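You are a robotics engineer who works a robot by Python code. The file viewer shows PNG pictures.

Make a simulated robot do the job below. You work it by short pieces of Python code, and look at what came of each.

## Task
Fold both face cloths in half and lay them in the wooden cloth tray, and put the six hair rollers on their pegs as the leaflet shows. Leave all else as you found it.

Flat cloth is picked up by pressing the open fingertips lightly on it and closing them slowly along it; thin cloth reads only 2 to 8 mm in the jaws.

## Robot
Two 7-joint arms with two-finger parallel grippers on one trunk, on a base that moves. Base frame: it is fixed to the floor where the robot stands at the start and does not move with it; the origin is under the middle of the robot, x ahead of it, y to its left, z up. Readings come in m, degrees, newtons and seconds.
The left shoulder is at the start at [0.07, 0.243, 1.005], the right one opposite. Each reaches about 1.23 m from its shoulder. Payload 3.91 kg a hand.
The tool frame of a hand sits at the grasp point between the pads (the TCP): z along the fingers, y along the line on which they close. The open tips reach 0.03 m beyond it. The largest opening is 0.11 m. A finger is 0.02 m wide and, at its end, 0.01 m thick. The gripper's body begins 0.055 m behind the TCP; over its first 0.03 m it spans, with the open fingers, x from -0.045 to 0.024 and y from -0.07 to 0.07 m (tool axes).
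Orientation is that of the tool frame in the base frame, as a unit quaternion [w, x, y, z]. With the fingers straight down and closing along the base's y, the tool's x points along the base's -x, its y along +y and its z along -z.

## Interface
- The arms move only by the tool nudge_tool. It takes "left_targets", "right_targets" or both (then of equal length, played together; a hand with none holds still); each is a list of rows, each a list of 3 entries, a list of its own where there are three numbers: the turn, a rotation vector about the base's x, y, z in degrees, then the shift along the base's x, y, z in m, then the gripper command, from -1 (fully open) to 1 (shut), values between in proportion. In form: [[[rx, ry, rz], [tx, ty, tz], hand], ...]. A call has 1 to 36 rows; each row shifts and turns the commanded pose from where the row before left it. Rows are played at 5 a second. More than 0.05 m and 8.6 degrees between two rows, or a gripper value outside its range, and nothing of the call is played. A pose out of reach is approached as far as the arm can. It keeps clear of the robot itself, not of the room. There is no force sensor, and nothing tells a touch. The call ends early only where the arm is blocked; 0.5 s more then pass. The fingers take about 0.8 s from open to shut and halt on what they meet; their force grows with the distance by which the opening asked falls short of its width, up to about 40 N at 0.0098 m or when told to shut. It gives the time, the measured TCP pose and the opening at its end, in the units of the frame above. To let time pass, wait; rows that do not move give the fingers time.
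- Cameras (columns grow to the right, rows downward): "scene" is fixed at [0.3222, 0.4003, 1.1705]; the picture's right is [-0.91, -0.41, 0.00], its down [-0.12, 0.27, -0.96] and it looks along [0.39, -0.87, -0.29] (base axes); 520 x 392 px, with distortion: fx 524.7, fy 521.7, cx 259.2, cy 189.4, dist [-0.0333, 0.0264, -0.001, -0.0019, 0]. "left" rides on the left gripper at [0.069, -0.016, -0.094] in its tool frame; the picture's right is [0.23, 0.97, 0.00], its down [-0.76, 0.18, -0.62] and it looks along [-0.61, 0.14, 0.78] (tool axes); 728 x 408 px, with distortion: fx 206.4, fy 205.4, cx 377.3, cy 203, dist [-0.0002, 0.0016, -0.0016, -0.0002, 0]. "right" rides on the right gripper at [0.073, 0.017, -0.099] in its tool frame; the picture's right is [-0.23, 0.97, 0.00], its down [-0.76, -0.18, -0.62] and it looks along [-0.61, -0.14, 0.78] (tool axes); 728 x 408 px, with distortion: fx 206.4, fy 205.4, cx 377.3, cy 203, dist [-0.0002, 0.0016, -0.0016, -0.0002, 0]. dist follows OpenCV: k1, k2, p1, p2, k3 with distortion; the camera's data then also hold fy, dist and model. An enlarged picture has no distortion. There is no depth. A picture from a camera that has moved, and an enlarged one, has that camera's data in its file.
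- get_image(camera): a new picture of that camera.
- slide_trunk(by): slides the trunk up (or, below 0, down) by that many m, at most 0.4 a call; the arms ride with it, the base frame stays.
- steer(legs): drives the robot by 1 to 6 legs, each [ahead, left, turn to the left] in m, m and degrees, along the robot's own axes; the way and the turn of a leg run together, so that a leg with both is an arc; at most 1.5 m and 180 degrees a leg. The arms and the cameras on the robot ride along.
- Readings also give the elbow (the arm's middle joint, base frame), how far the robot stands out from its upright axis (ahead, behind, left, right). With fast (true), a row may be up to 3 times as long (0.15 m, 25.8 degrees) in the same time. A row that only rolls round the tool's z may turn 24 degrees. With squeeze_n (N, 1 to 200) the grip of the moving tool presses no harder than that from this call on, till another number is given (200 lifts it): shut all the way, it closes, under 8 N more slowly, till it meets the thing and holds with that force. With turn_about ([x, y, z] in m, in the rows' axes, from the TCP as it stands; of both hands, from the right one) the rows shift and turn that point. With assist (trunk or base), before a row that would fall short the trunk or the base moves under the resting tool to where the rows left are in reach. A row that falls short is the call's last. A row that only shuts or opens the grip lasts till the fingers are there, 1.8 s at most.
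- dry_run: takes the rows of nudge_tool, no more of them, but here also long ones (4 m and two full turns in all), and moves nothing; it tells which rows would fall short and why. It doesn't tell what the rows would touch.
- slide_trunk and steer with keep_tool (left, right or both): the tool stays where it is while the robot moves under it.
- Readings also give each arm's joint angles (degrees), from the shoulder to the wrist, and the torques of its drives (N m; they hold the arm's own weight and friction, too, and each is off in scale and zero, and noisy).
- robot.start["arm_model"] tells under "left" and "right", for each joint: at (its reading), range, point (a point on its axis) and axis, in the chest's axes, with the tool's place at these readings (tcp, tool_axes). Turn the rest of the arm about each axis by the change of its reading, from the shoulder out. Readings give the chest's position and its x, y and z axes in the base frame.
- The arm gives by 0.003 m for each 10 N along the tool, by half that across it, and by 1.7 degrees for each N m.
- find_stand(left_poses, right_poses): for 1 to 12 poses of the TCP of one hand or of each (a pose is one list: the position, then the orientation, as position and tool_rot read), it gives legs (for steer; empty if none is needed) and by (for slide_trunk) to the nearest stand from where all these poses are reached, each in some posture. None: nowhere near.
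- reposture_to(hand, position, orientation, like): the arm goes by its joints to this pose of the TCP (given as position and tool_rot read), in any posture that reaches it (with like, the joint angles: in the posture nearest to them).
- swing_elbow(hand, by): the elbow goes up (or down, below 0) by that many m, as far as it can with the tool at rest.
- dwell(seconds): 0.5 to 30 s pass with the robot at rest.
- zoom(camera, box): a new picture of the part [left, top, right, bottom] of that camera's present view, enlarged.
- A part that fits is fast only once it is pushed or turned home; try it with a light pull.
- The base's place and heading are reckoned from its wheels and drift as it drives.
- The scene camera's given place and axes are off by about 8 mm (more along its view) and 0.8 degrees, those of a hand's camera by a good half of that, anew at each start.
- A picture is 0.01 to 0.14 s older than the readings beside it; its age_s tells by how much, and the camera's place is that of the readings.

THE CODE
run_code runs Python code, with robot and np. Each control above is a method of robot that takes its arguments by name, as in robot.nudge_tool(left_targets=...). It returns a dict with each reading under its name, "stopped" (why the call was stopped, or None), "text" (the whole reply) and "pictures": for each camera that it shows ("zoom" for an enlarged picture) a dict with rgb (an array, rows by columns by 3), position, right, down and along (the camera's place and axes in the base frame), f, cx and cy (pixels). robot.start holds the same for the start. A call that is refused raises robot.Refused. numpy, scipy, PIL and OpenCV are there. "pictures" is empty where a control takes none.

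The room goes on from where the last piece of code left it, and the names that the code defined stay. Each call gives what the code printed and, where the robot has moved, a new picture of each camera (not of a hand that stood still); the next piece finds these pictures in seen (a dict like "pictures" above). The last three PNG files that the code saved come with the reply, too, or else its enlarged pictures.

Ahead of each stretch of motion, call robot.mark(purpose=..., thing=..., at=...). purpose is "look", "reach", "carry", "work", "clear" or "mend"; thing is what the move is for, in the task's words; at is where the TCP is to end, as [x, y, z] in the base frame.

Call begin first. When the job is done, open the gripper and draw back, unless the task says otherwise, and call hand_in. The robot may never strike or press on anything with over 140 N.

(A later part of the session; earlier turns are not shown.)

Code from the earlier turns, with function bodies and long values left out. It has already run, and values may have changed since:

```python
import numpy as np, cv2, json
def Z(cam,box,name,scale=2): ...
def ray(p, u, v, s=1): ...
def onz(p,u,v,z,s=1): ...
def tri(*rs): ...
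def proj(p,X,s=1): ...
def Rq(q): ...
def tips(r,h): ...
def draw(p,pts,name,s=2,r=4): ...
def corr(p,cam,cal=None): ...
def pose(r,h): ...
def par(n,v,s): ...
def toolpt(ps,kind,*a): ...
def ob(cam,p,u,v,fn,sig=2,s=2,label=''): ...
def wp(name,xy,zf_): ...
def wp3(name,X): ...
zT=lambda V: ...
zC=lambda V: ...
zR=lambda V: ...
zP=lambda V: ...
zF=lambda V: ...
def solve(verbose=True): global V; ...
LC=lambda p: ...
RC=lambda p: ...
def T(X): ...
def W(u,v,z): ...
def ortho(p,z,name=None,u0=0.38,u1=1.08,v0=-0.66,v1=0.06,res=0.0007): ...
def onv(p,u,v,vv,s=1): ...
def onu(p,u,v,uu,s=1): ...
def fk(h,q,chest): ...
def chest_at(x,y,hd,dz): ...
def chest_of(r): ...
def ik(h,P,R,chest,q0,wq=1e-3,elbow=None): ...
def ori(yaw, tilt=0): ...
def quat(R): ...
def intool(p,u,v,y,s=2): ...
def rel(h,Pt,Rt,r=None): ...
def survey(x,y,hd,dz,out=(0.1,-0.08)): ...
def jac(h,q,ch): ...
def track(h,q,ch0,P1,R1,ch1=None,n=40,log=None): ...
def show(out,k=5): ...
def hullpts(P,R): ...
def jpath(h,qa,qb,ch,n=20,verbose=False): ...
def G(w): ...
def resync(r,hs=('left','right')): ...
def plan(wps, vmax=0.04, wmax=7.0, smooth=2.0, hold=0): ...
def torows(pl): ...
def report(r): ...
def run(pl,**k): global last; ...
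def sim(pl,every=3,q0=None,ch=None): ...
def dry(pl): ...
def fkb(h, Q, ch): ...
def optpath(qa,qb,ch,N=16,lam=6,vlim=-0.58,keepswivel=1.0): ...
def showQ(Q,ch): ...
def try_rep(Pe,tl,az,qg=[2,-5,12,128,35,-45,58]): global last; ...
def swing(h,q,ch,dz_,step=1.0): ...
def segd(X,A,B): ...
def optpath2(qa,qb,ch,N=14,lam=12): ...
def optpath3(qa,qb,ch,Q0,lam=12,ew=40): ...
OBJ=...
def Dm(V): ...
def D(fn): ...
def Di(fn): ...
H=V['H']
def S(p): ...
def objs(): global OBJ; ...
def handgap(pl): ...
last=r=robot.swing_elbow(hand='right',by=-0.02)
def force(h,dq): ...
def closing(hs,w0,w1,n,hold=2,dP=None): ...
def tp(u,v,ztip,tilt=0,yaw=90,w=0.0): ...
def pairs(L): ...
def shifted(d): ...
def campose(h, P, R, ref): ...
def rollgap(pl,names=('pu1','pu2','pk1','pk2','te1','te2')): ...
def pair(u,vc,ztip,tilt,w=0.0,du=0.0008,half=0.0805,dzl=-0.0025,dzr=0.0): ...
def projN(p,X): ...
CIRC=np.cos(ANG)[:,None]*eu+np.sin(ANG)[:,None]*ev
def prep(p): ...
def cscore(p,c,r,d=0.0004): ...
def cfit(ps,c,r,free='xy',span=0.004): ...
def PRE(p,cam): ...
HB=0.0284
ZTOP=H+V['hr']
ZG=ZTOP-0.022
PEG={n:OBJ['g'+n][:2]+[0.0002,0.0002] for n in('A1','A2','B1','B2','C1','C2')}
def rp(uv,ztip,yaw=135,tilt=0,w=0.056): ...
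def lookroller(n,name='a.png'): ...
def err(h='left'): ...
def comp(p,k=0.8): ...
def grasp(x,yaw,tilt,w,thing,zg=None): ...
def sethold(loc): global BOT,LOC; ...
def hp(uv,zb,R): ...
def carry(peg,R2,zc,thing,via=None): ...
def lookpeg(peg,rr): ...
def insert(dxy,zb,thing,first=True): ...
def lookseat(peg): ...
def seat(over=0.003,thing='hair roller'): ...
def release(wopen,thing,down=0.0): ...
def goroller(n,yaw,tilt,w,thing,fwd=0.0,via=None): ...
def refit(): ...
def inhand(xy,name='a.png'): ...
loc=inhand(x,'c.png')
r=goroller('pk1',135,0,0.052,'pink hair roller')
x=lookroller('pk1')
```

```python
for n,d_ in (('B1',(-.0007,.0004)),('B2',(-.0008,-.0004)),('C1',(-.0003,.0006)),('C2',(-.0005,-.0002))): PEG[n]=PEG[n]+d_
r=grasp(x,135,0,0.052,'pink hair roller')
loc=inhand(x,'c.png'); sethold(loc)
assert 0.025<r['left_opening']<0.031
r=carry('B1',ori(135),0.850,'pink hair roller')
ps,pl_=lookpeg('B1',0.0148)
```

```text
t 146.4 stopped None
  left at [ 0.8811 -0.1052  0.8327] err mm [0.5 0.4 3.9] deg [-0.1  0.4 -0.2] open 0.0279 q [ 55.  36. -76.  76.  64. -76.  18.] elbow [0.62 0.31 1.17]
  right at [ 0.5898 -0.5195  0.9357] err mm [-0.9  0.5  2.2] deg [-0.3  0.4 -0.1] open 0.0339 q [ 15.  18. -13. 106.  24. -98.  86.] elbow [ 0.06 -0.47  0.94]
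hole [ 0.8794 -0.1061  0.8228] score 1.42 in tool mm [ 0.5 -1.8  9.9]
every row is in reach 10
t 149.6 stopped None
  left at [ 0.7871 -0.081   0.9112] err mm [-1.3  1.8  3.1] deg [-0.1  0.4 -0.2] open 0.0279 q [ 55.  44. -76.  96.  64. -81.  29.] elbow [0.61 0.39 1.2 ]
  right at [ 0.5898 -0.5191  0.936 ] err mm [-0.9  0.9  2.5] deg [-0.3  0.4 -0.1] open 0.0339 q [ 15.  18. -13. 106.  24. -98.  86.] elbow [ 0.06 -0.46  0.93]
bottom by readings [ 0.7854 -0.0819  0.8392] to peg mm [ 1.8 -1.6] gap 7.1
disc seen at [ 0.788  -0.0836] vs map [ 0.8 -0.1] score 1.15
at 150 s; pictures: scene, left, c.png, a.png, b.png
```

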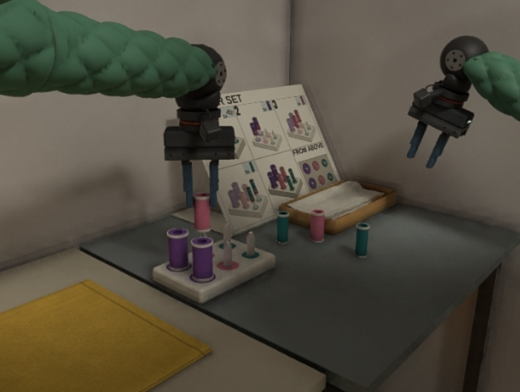

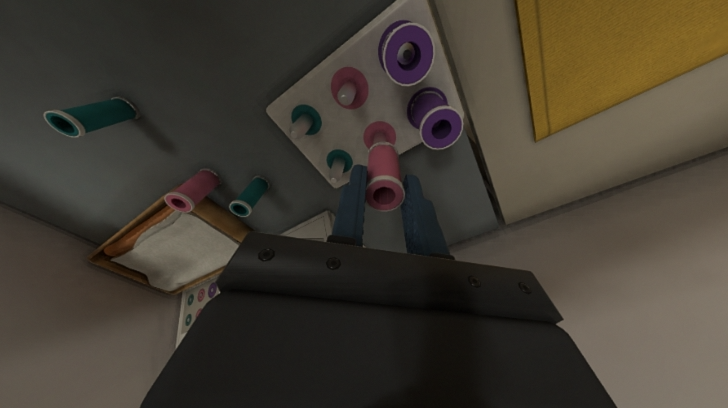

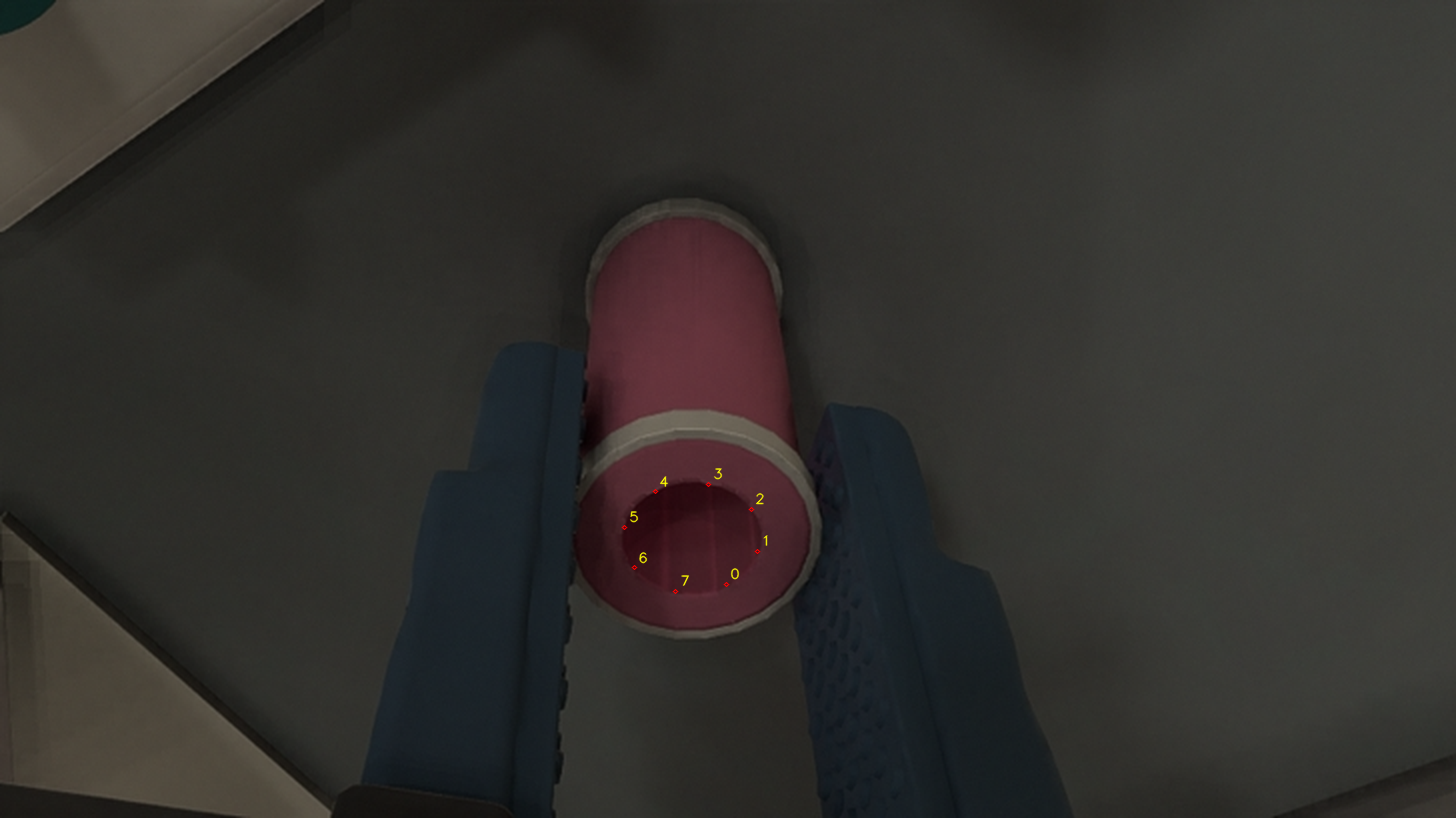

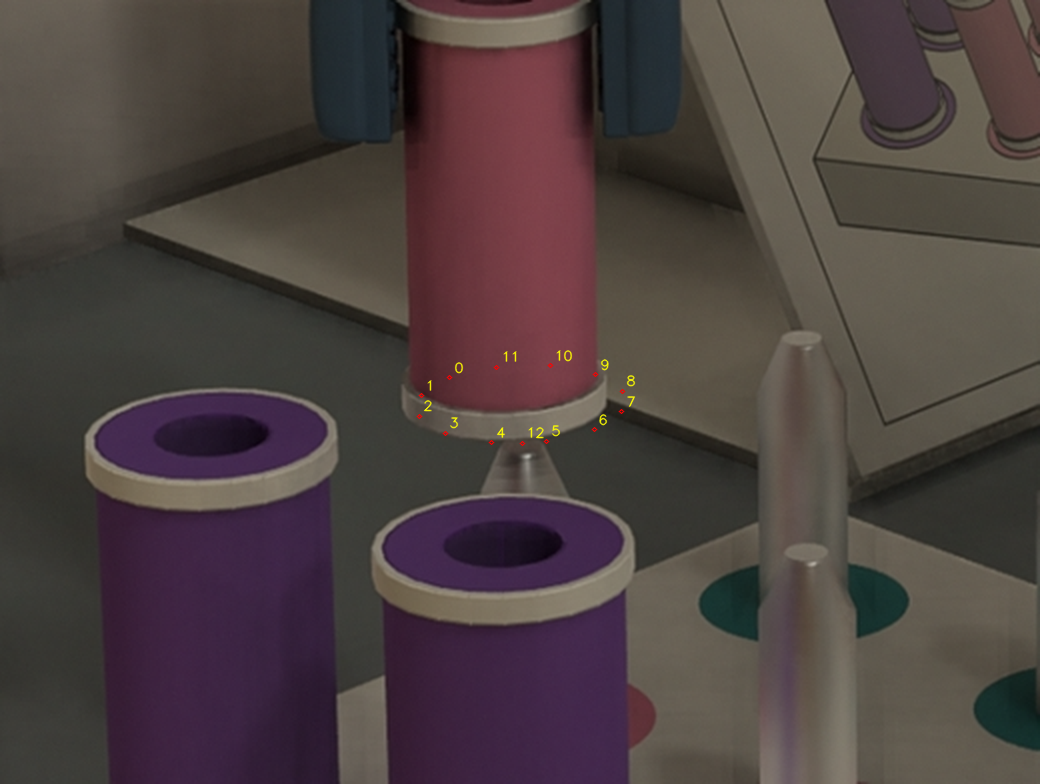

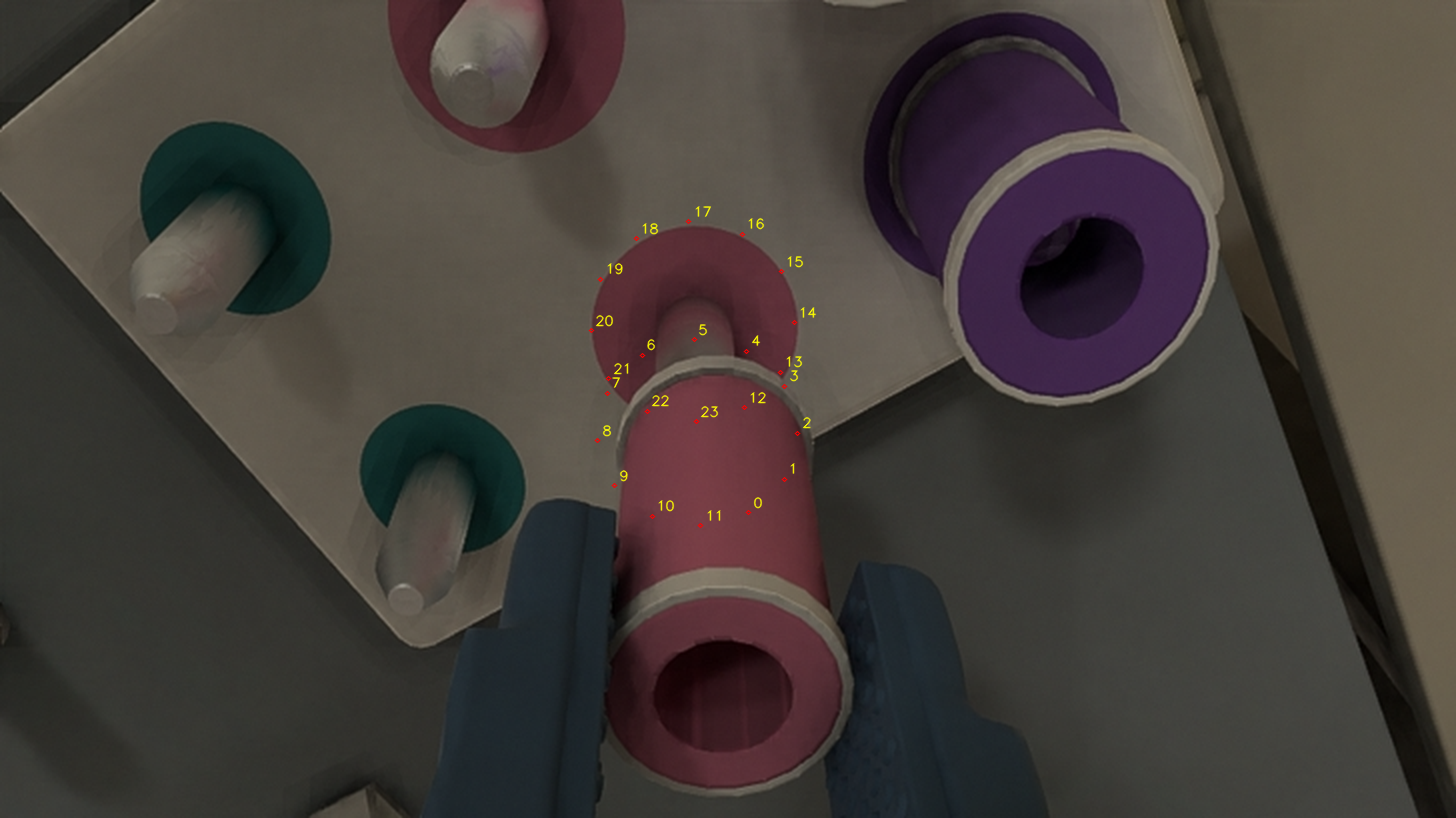

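```python
r=insert((-0.0012,-0.0022),H+HB-0.0015,'pink hair roller')
lookseat('B1'); Z('left',[320,105,450,235],'b.png');
```

```text
t 152.1 stopped None
  left at [ 0.7861 -0.0837  0.8597] err mm [-1.   1.3  3.2] deg [-0.2 -0.3 -0. ] open 0.0279 q [ 52.  42. -77.  93.  61. -78.  28.] elbow [0.6  0.37 1.17]
  right at [ 0.59   -0.519   0.9358] err mm [-0.8  1.   2.3] deg [-0.3  0.4 -0.1] open 0.0339 q [ 15.  18. -13. 106.  24. -98.  86.] elbow [ 0.06 -0.46  0.93]
bottom [ 0.7853 -0.0847  0.7877] above base mm -1.4 force [-3.9 -1.1 -4. ]
at 152 s; pictures: scene, left, a.png, b.png
```

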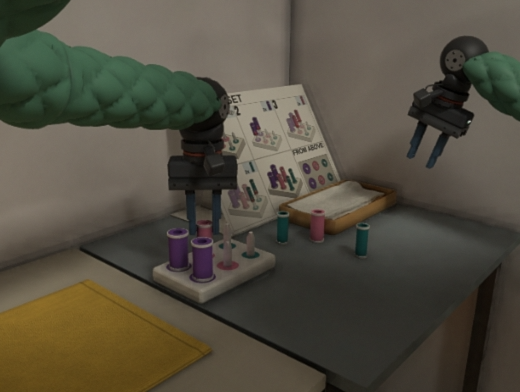

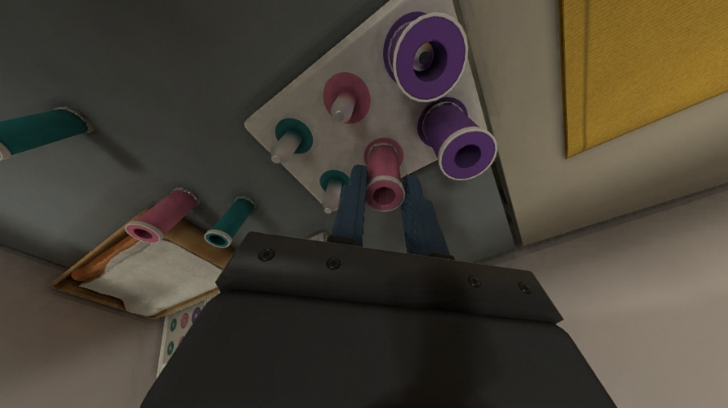

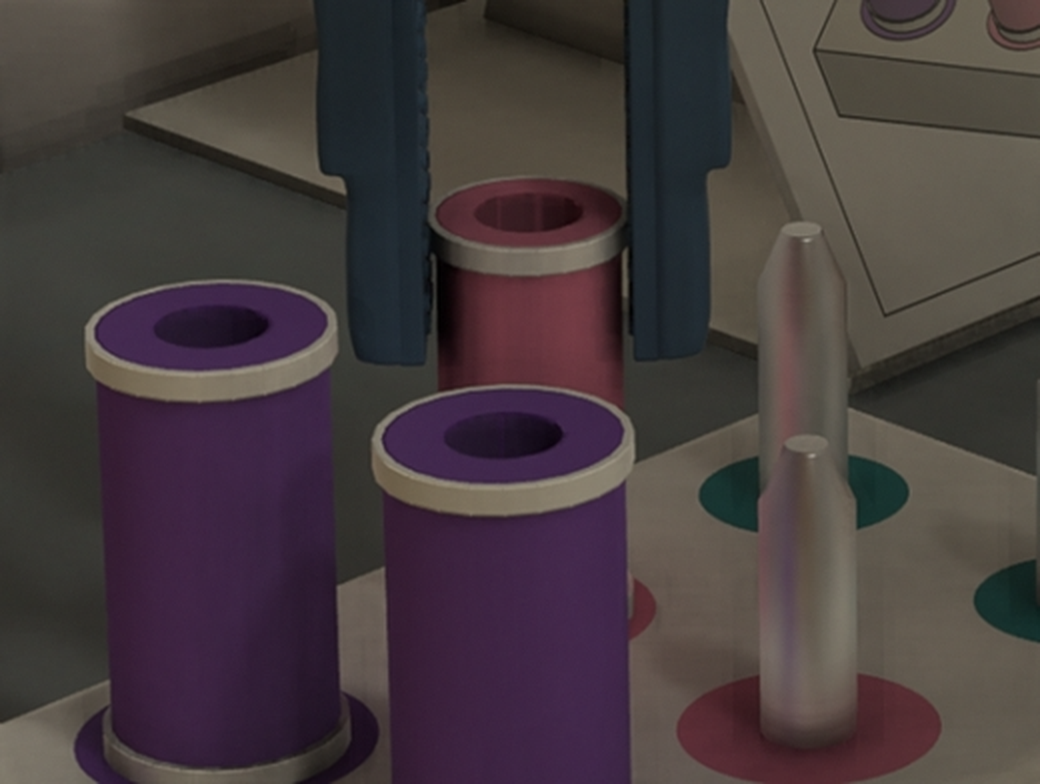

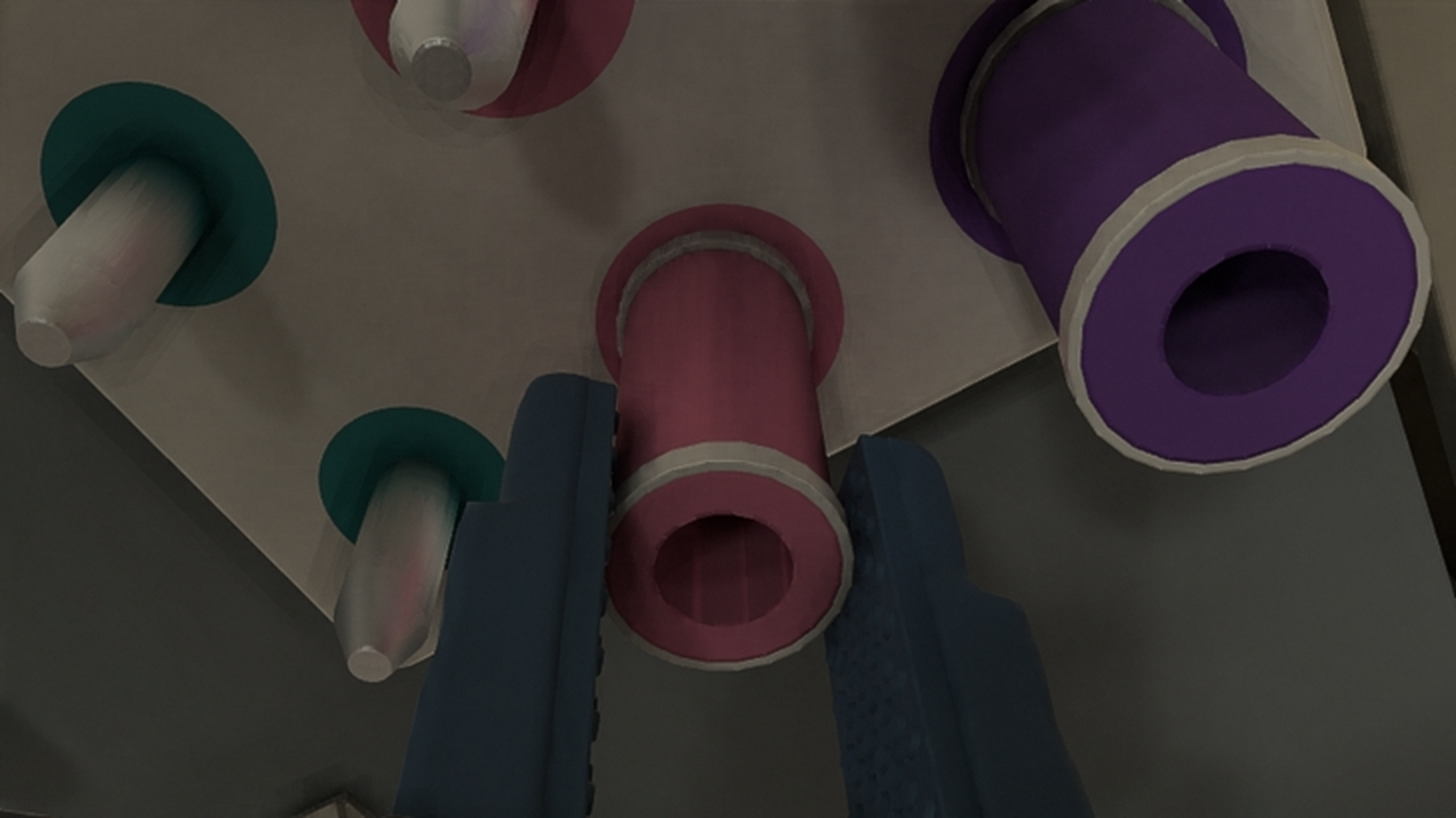

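```python
print(OBJ); print(PEG)
Z('scene',[130,195,290,310],'b.png')
```

```text
{'pu1': array([ 0.9917, -0.117 ,  0.7607]), 'pu2': array([ 0.8043, -0.3282,  0.7607]), 'pk1': array([ 0.8801, -0.1044,  0.7607]), 'pk2': array([ 0.7158, -0.3252,  0.7607]), 'te1': array([ 0.761 , -0.2712,  0.7607]), 'te2': array([ 0.6114, -0.3185,  0.7607]), 'gA1': array([ 0.7891, -0.0271,  0.7607]), 'gA2': array([ 0.7319, -0.0256,  0.7607]), 'gB1': array([ 0.7877, -0.0841,  0.7607]), 'gB2': array([ 0.7308, -0.0826,  0.7607]), 'gC1': array([ 0.7863, -0.1412,  0.7607]), 'gC2': array([ 0.7295, -0.1396,  0.7607]), 'wNL': array([ 0.4402, -0.0367,  0.7607]), 'wNR': array([ 0.4324, -0.275 ,  0.7607]), 'wFL': array([ 0.6803, -0.0437,  0.7607]), 'wFR': array([ 0.6733, -0.2822,  0.7607]), 'oNR': array([ 0.429 , -0.5842,  0.7607]), 'oFR': array([ 0.6709, -0.593 ,  0.7607]), 'oFL': array([ 0.6776, -0.3539,  0.7607])}
{'A1': array([ 0.7893, -0.0269]), 'A2': array([ 0.731 , -0.0254]), 'B1': array([ 0.7872, -0.0835]), 'B2': array([ 0.7302, -0.0828]), 'C1': array([ 0.7862, -0.1404]), 'C2': array([ 0.7292, -0.1396])}
at 152 s; pictures: b.png
```

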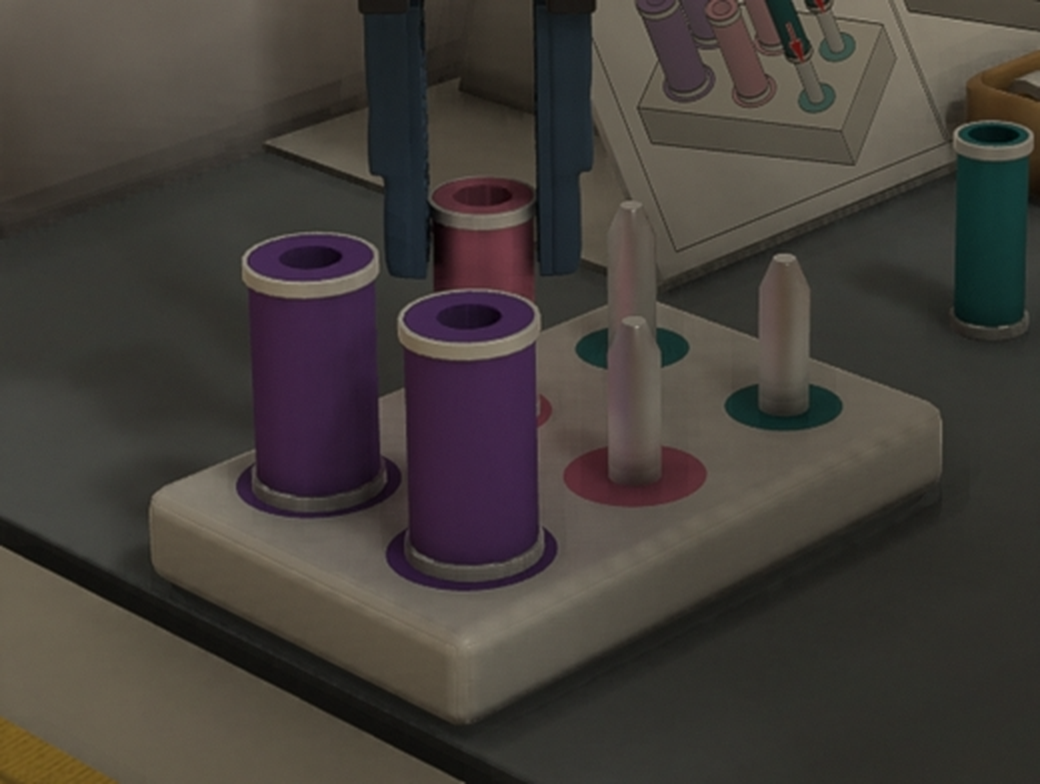

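```python
r=release(0.046,'pink hair roller')
r=goroller('pk2',135,0,0.050,'pink hair roller'); x=lookroller('pk2'); refit()
print(r['stopped'])
```

```text
t 153.1 stopped None
  left at [ 0.7854 -0.0855  0.8592] err mm [-1.8 -0.5  2.7] deg [-0.3 -0.2 -0. ] open 0.0459 q [ 52.  42. -77.  93.  61. -78.  28.] elbow [0.61 0.37 1.18]
  right at [ 0.5897 -0.5191  0.9361] err mm [-1.   0.9  2.6] deg [-0.3  0.4 -0.1] open 0.0339 q [ 15.  18. -13. 106.  24. -98.  86.] elbow [ 0.06 -0.46  0.93]
every row is in reach 12
left 12 rows
   11 [ 0.716 -0.325  0.872] [ 56.  19. -79.  80.  59. -84.  38.] elbow [0.62 0.16 1.14] err 0.000
t 156.7 stopped None
  left at [ 0.7169 -0.3219  0.8746] err mm [1.1 3.3 2.6] deg [ 0.  0. -0.] open 0.0501 q [ 56.  21. -79.  83.  58. -84.  39.] elbow [0.62 0.17 1.14]
  right at [ 0.5899 -0.5207  0.9346] err mm [-0.8 -0.7  1.1] deg [-0.1  0.3 -0.1] open 0.0339 q [ 15.  18. -13. 106.  24. -98.  86.] elbow [ 0.06 -0.46  0.93]
pk2 hole at [ 0.7167 -0.3271] score 2.00 vs map [ 1.  -1.9]
A1 [-1.1  0.2] 1.28; A2 [ 0.2 -0.5] 1.32; B1 [ 5.5 -1.6] 0.62; B2 [-0.  0.] 1.12; C1 [-0.1 -0. ] 1.24; C2 [ 0.  -0.1] 1.41; 
None
at 157 s; pictures: scene, left, a.png
```

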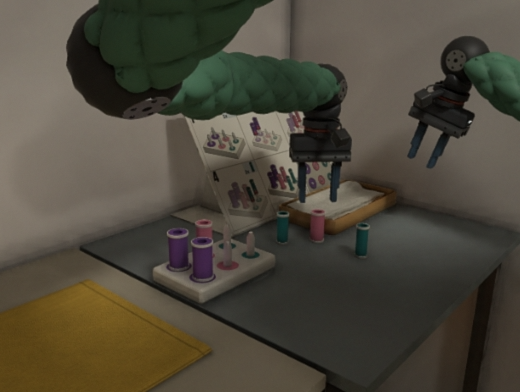

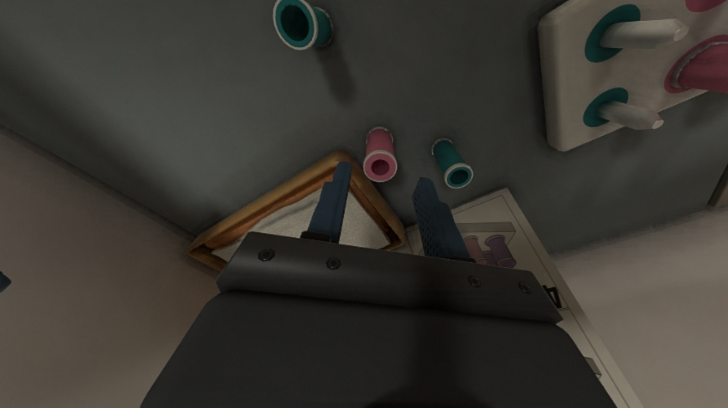

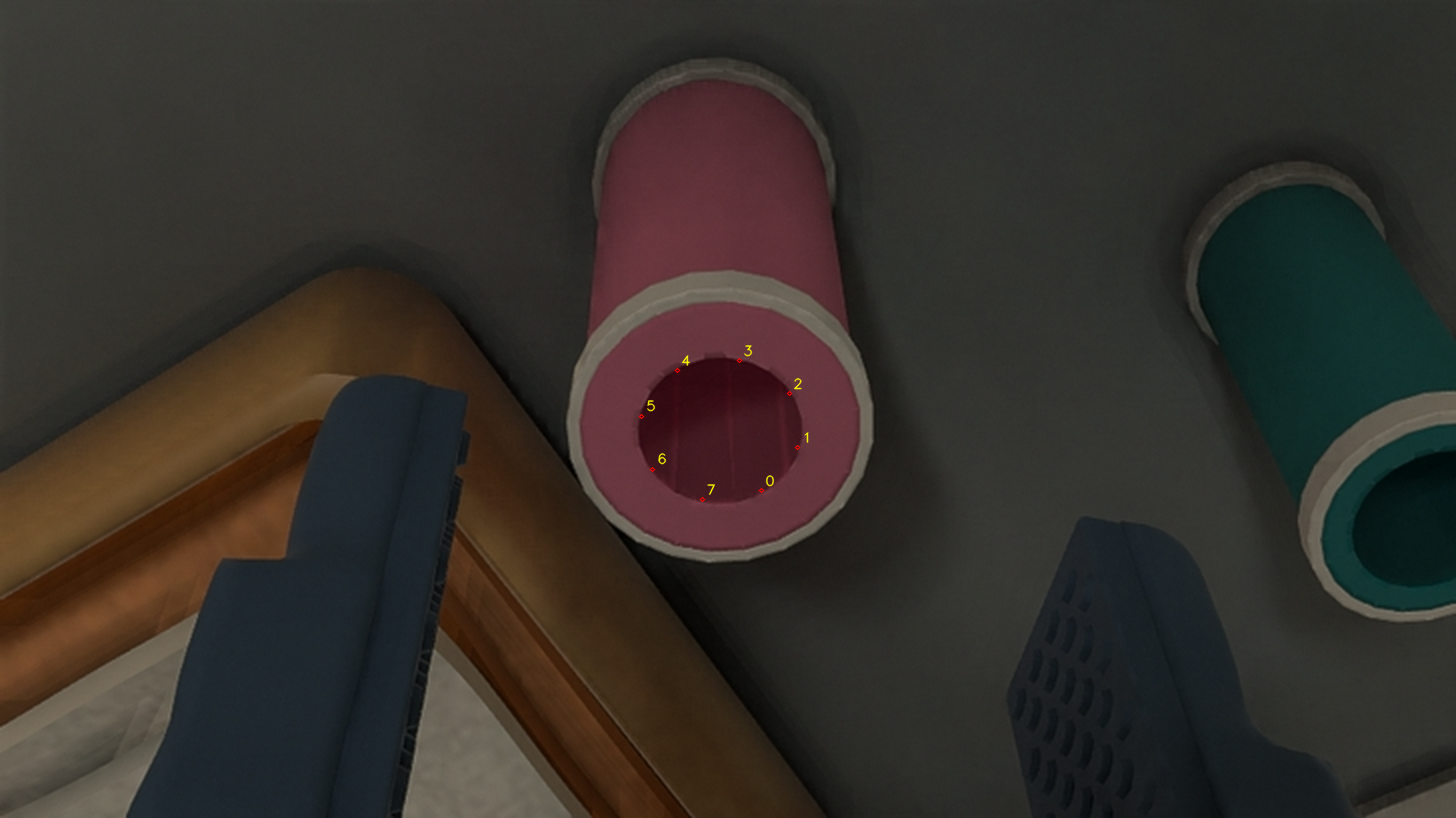

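```python
print('ZG',ZG)
r=grasp(x,135,0,0.050,'pink hair roller'); loc=inhand(x,'c.png'); sethold(loc)
op=pose(last,'left')[2]; print(op)
assert 0.024<op<0.032
r=carry('B2',ori(135),0.850,'pink hair roller'); ps,pl_=lookpeg('B2',0.0148)
```

```text
ZG 0.8008368893957833
t 160.8 stopped None
  left at [ 0.7149 -0.3282  0.8316] err mm [-1.   1.5  2.8] deg [-0.1  0.  -0. ] open 0.028 q [ 55.  19. -80.  79.  58. -80.  37.] elbow [0.61 0.16 1.13]
  right at [ 0.5897 -0.5207  0.9347] err mm [-1.1 -0.7  1.2] deg [-0.1  0.3 -0.1] open 0.0339 q [ 15.  18. -13. 106.  24. -98.  86.] elbow [ 0.06 -0.46  0.93]
hole [ 0.7156 -0.3277  0.8228] score 1.59 in tool mm [-0.1  0.8  8.8]
0.028
every row is in reach 13
t 164.5 stopped None
  left at [ 0.7284 -0.0818  0.9083] err mm [-1.1  1.5  1.3] deg [-0.2 -0.1 -0. ] open 0.028 q [ 53.  46. -77. 104.  62. -82.  35.] elbow [0.6  0.4  1.19]
  right at [ 0.591  -0.5183  0.9353] err mm [0.3 1.7 1.8] deg [-0.3  0.4  0. ] open 0.0339 q [ 15.  18. -13. 106.  24. -98.  86.] elbow [ 0.06 -0.46  0.93]
bottom by readings [ 0.7292 -0.0815  0.8374] to peg mm [ 1.  -1.2] gap 5.3
disc seen at [ 0.7314 -0.0838] vs map [ 1.2 -1. ] score 1.07
at 165 s; pictures: scene, left, c.png, a.png, b.png
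```

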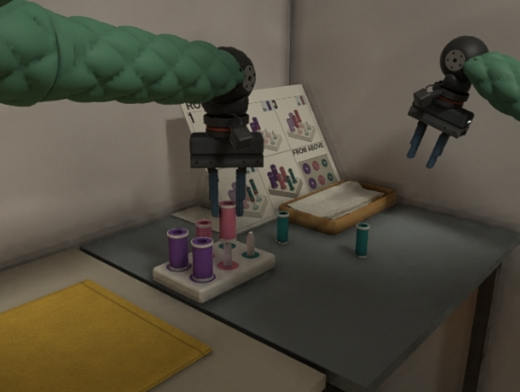

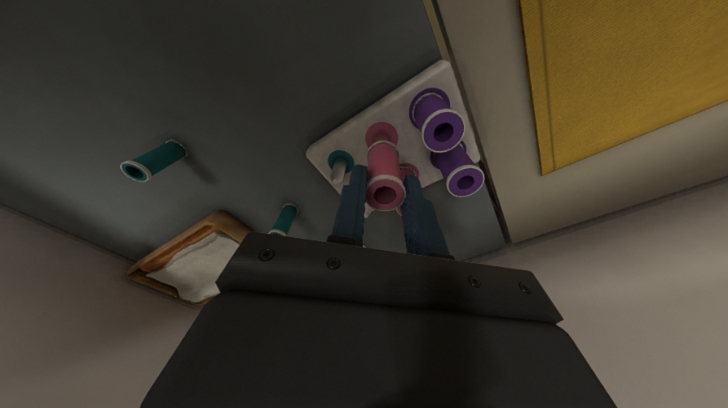

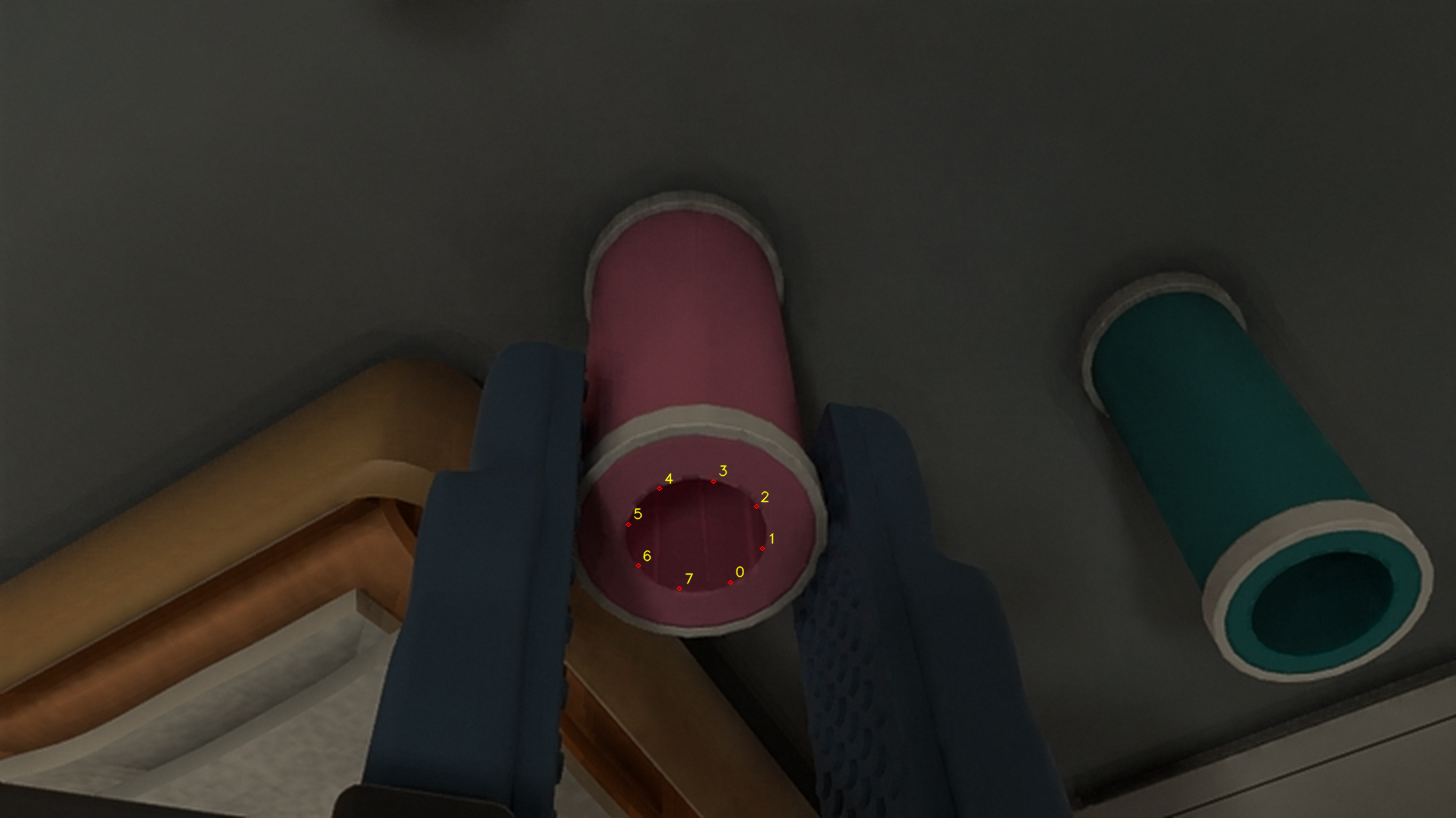

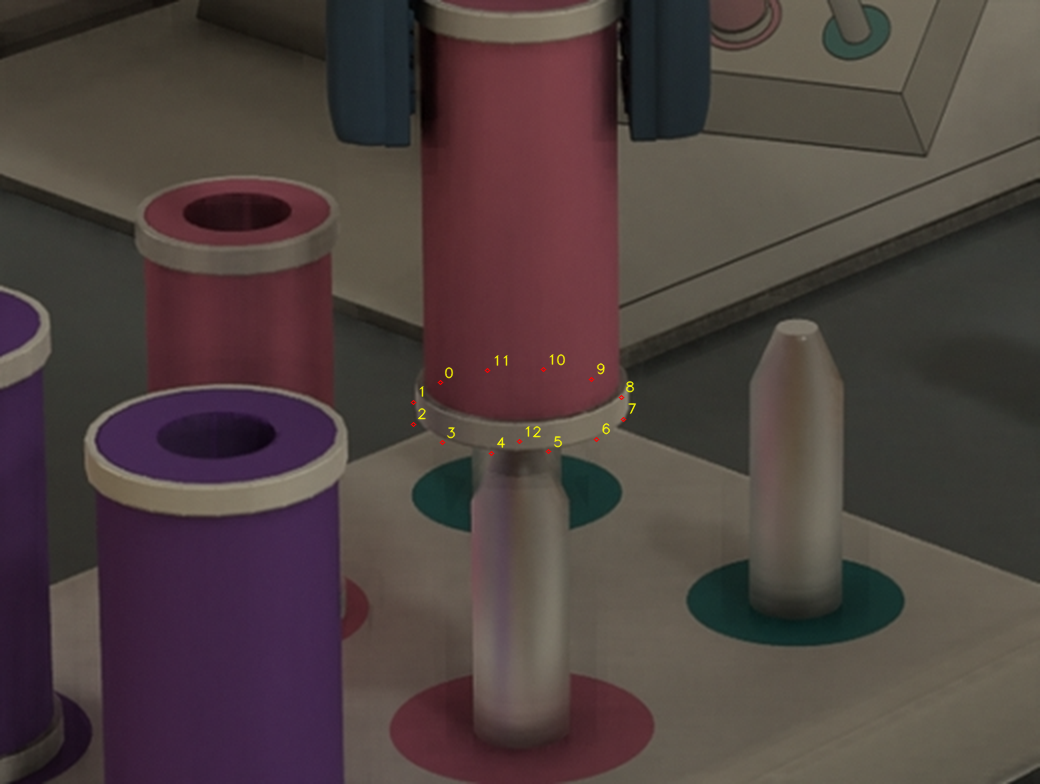

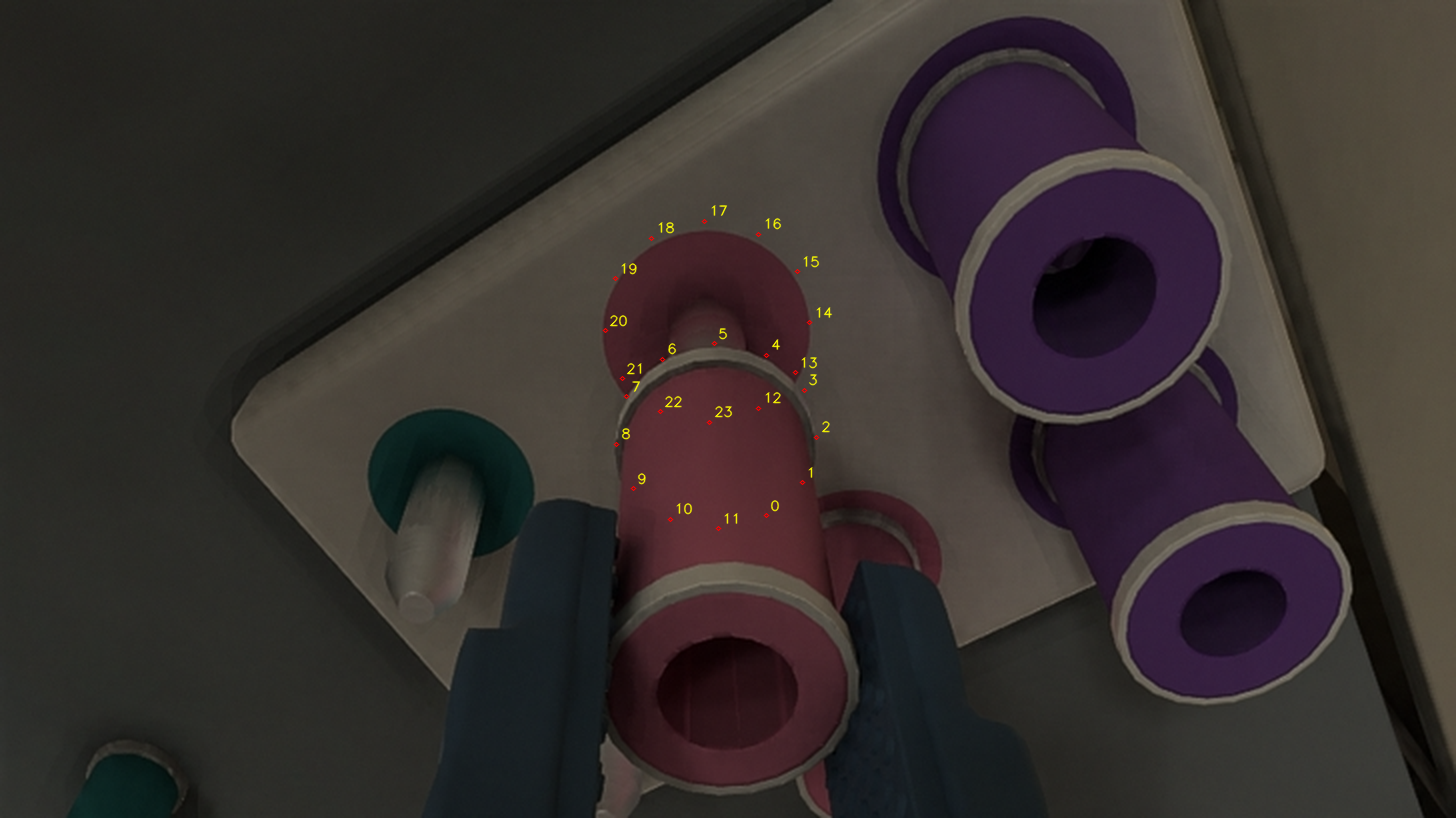

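```python
r=insert((0.0014,-0.0017),H+HB-0.0015,'pink hair roller'); lookseat('B2')
```

```text
t 166.7 stopped None
  left at [ 0.7303 -0.0811  0.8607] err mm [-0.6  3.9  3.5] deg [-0.3 -0.2  0.1] open 0.0276 q [ 50.  44. -78. 100.  59. -79.  34.] elbow [0.59 0.39 1.17]
  right at [ 0.5909 -0.5184  0.9353] err mm [0.2 1.6 1.8] deg [-0.3  0.4  0. ] open 0.0339 q [ 15.  18. -13. 106.  24. -98.  86.] elbow [ 0.06 -0.46  0.93]
bottom [ 0.7312 -0.0809  0.7898] above base mm 0.7 force [-2.9  2.4  1.1]
at 167 s; pictures: scene, left, a.png
```

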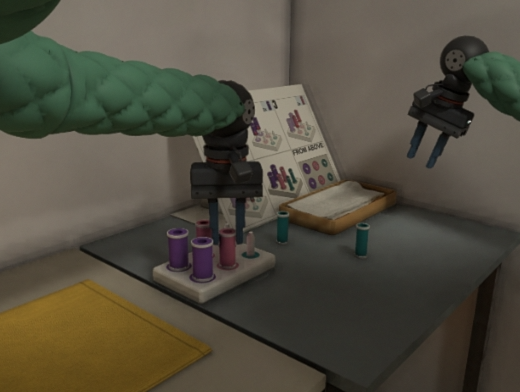

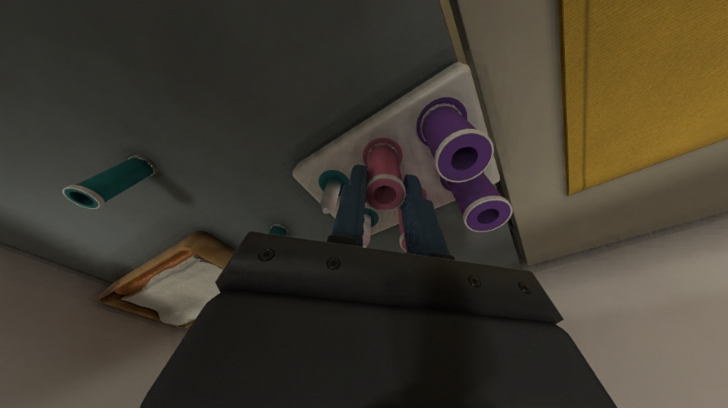

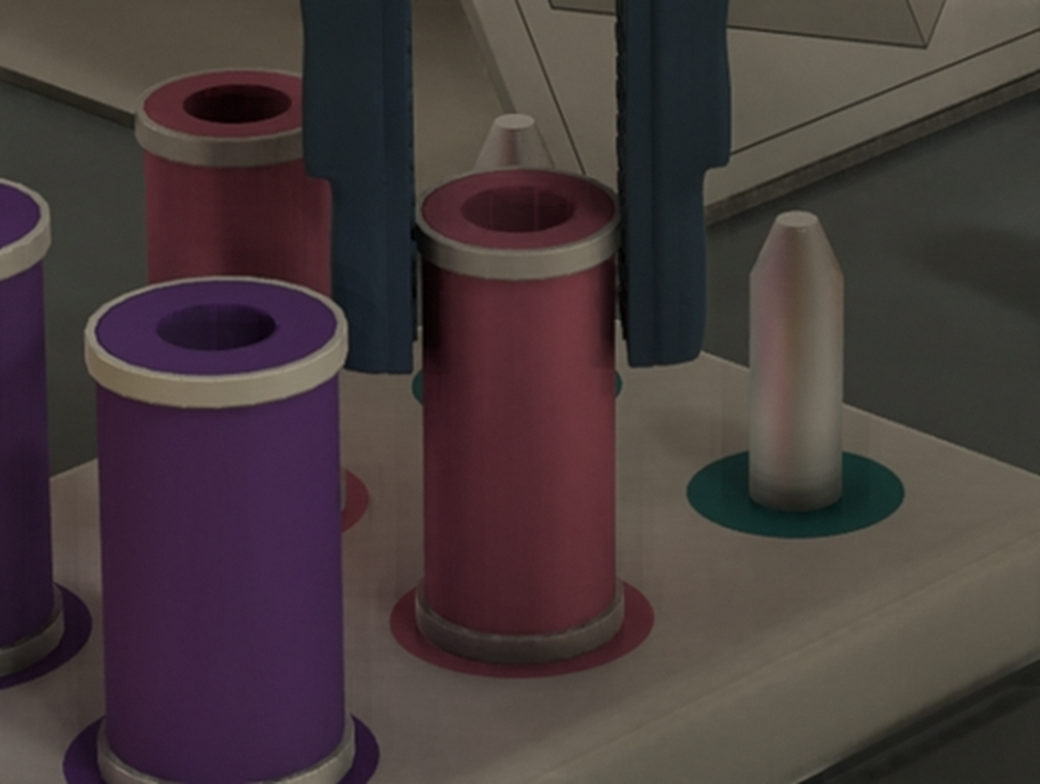

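```python
r=release(0.046,'pink hair roller')
r=goroller('te1',135,0,0.046,'teal hair roller'); x=lookroller('te1'); refit()
print(r['stopped'])
```

```text
t 168.3 stopped None
  left at [ 0.7288 -0.0853  0.861 ] err mm [-2.1 -0.2  3.8] deg [-0.1 -0.1 -0. ] open 0.0457 q [ 50.  44. -78. 100.  59. -79.  34.] elbow [0.59 0.39 1.17]
  right at [ 0.5909 -0.5183  0.9353] err mm [0.2 1.7 1.8] deg [-0.3  0.4  0. ] open 0.0339 q [ 15.  18. -13. 106.  24. -98.  86.] elbow [ 0.06 -0.46  0.93]
every row is in reach 10
left 10 rows
   9 [ 0.761 -0.271  0.872] [ 56.  24. -78.  80.  60. -82.  33.] elbow [0.63 0.2  1.15] err 0.000
t 171.5 stopped None
  left at [ 0.762  -0.2697  0.8744] err mm [0.9 1.5 2.4] deg [-0.2 -0.2 -0. ] open 0.0457 q [ 56.  25. -78.  83.  60. -82.  34.] elbow [0.63 0.21 1.16]
  right at [ 0.5882 -0.5197  0.935 ] err mm [-2.5  0.3  1.5] deg [-0.1  0.3 -0.1] open 0.0339 q [ 15.  18. -13. 106.  24. -98.  86.] elbow [ 0.06 -0.46  0.93]
te1 hole at [ 0.7621 -0.2719] score 1.88 vs map [ 1.  -0.8]
A1 [-1.1  0.2] 1.27; A2 [ 0.2 -0.5] 1.32; B1 [ 3.9 -0. ] 0.6; B2 [ 0.  -0.1] 1.01; C1 [-0.1  0.1] 0.7; C2 [ 0.  -0.1] 1.42; 
None
at 172 s; pictures: scene, left, a.png
```

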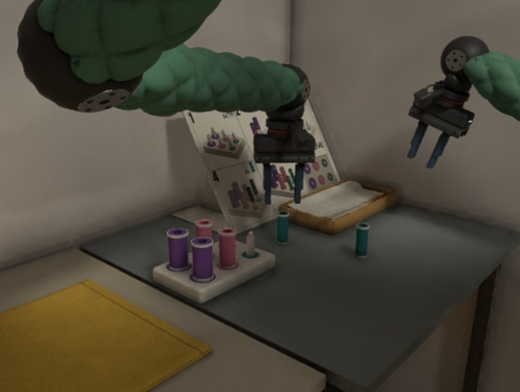

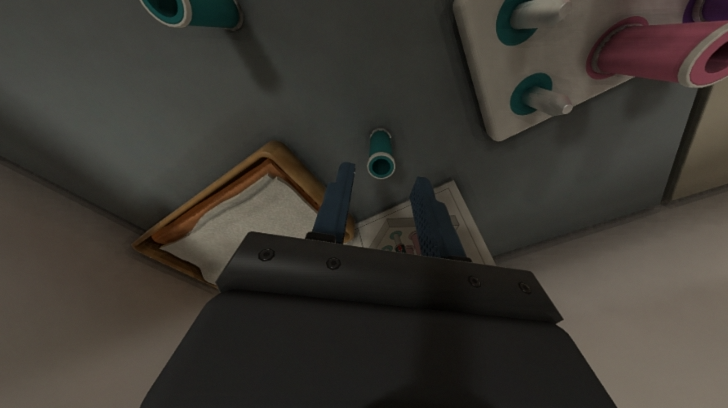

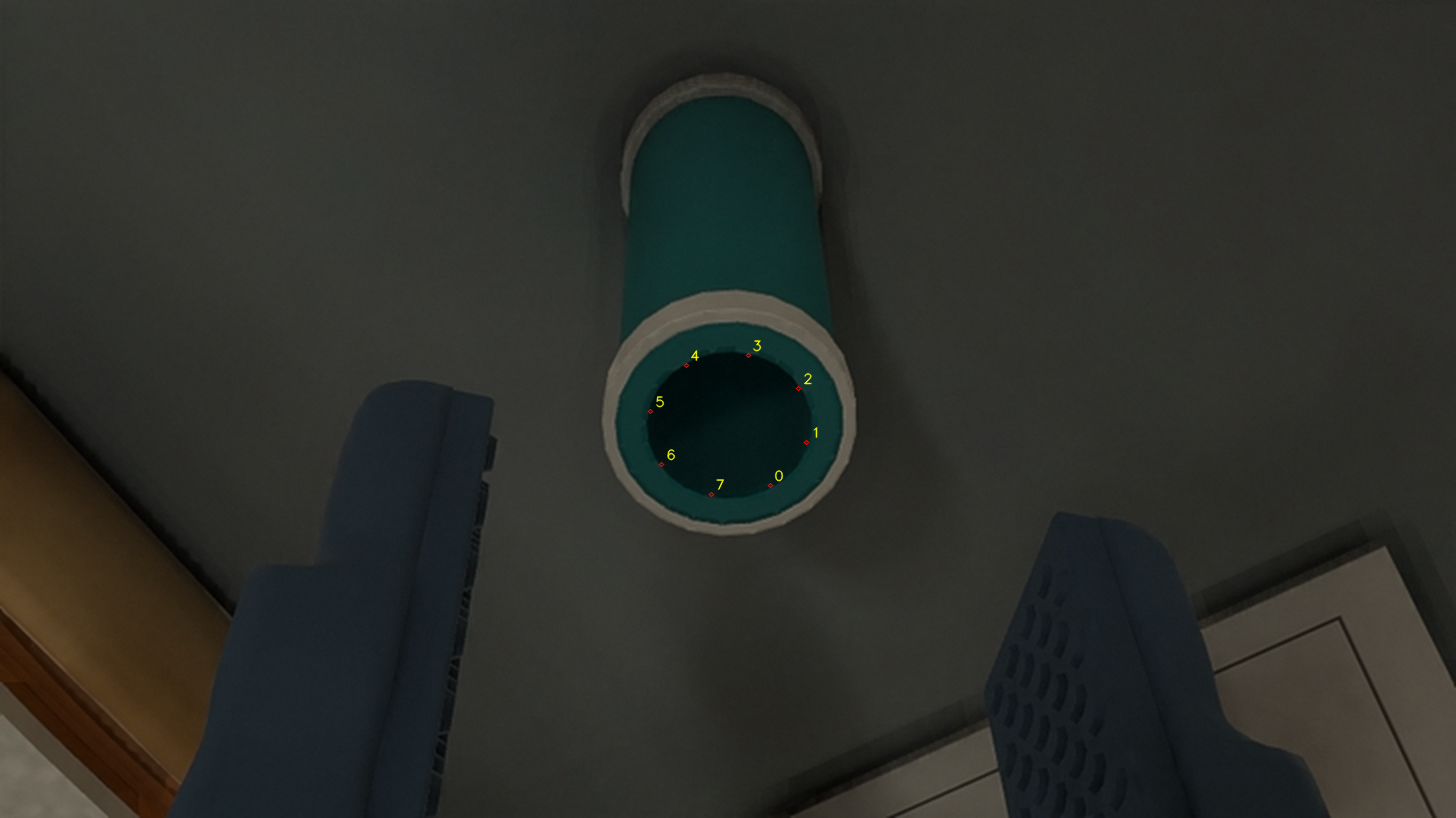

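```python
r=grasp(x,135,0,0.046,'teal hair roller'); loc=inhand(x,'c.png'); sethold(loc)
op=pose(last,'left')[2]; print(op)
assert 0.019<op<0.027
r=carry('C1',ori(135),0.850,'teal hair roller'); ps,pl_=lookpeg('C1',0.0122)
```

```text
t 175.2 stopped None
  left at [ 0.7597 -0.2726  0.8315] err mm [-1.6  0.6  2.6] deg [ 0.  0. -0.] open 0.0231 q [ 54.  24. -79.  79.  58. -80.  33.] elbow [0.61 0.2  1.14]
  right at [ 0.5882 -0.5198  0.935 ] err mm [-2.5  0.2  1.5] deg [-0.1  0.3 -0.1] open 0.0339 q [ 15.  18. -13. 106.  24. -98.  86.] elbow [ 0.06 -0.46  0.93]
hole [ 0.7602 -0.2713  0.8228] score 1.33 in tool mm [0.6 1.2 8.7]
0.0231
every row is in reach 10
t 178.3 stopped None
  left at [ 0.7843 -0.141   0.9106] err mm [-1.5  0.7  3.7] deg [-0.1  0.2 -0.2] open 0.0231 q [ 56.  39. -76.  93.  63. -83.  31.] elbow [0.62 0.33 1.18]
  right at [ 0.5893 -0.5195  0.9347] err mm [-1.4  0.5  1.2] deg [-0.3  0.4  0. ] open 0.0339 q [ 15.  18. -13. 106.  24. -98.  86.] elbow [ 0.06 -0.46  0.94]
bottom by readings [ 0.7844 -0.1398  0.8398] to peg mm [ 1.8 -0.6] gap 7.7
disc seen at [ 0.7862 -0.142 ] vs map [-0.1 -1.6] score 1.63
at 178 s; pictures: scene, left, c.png, a.png, b.png
```

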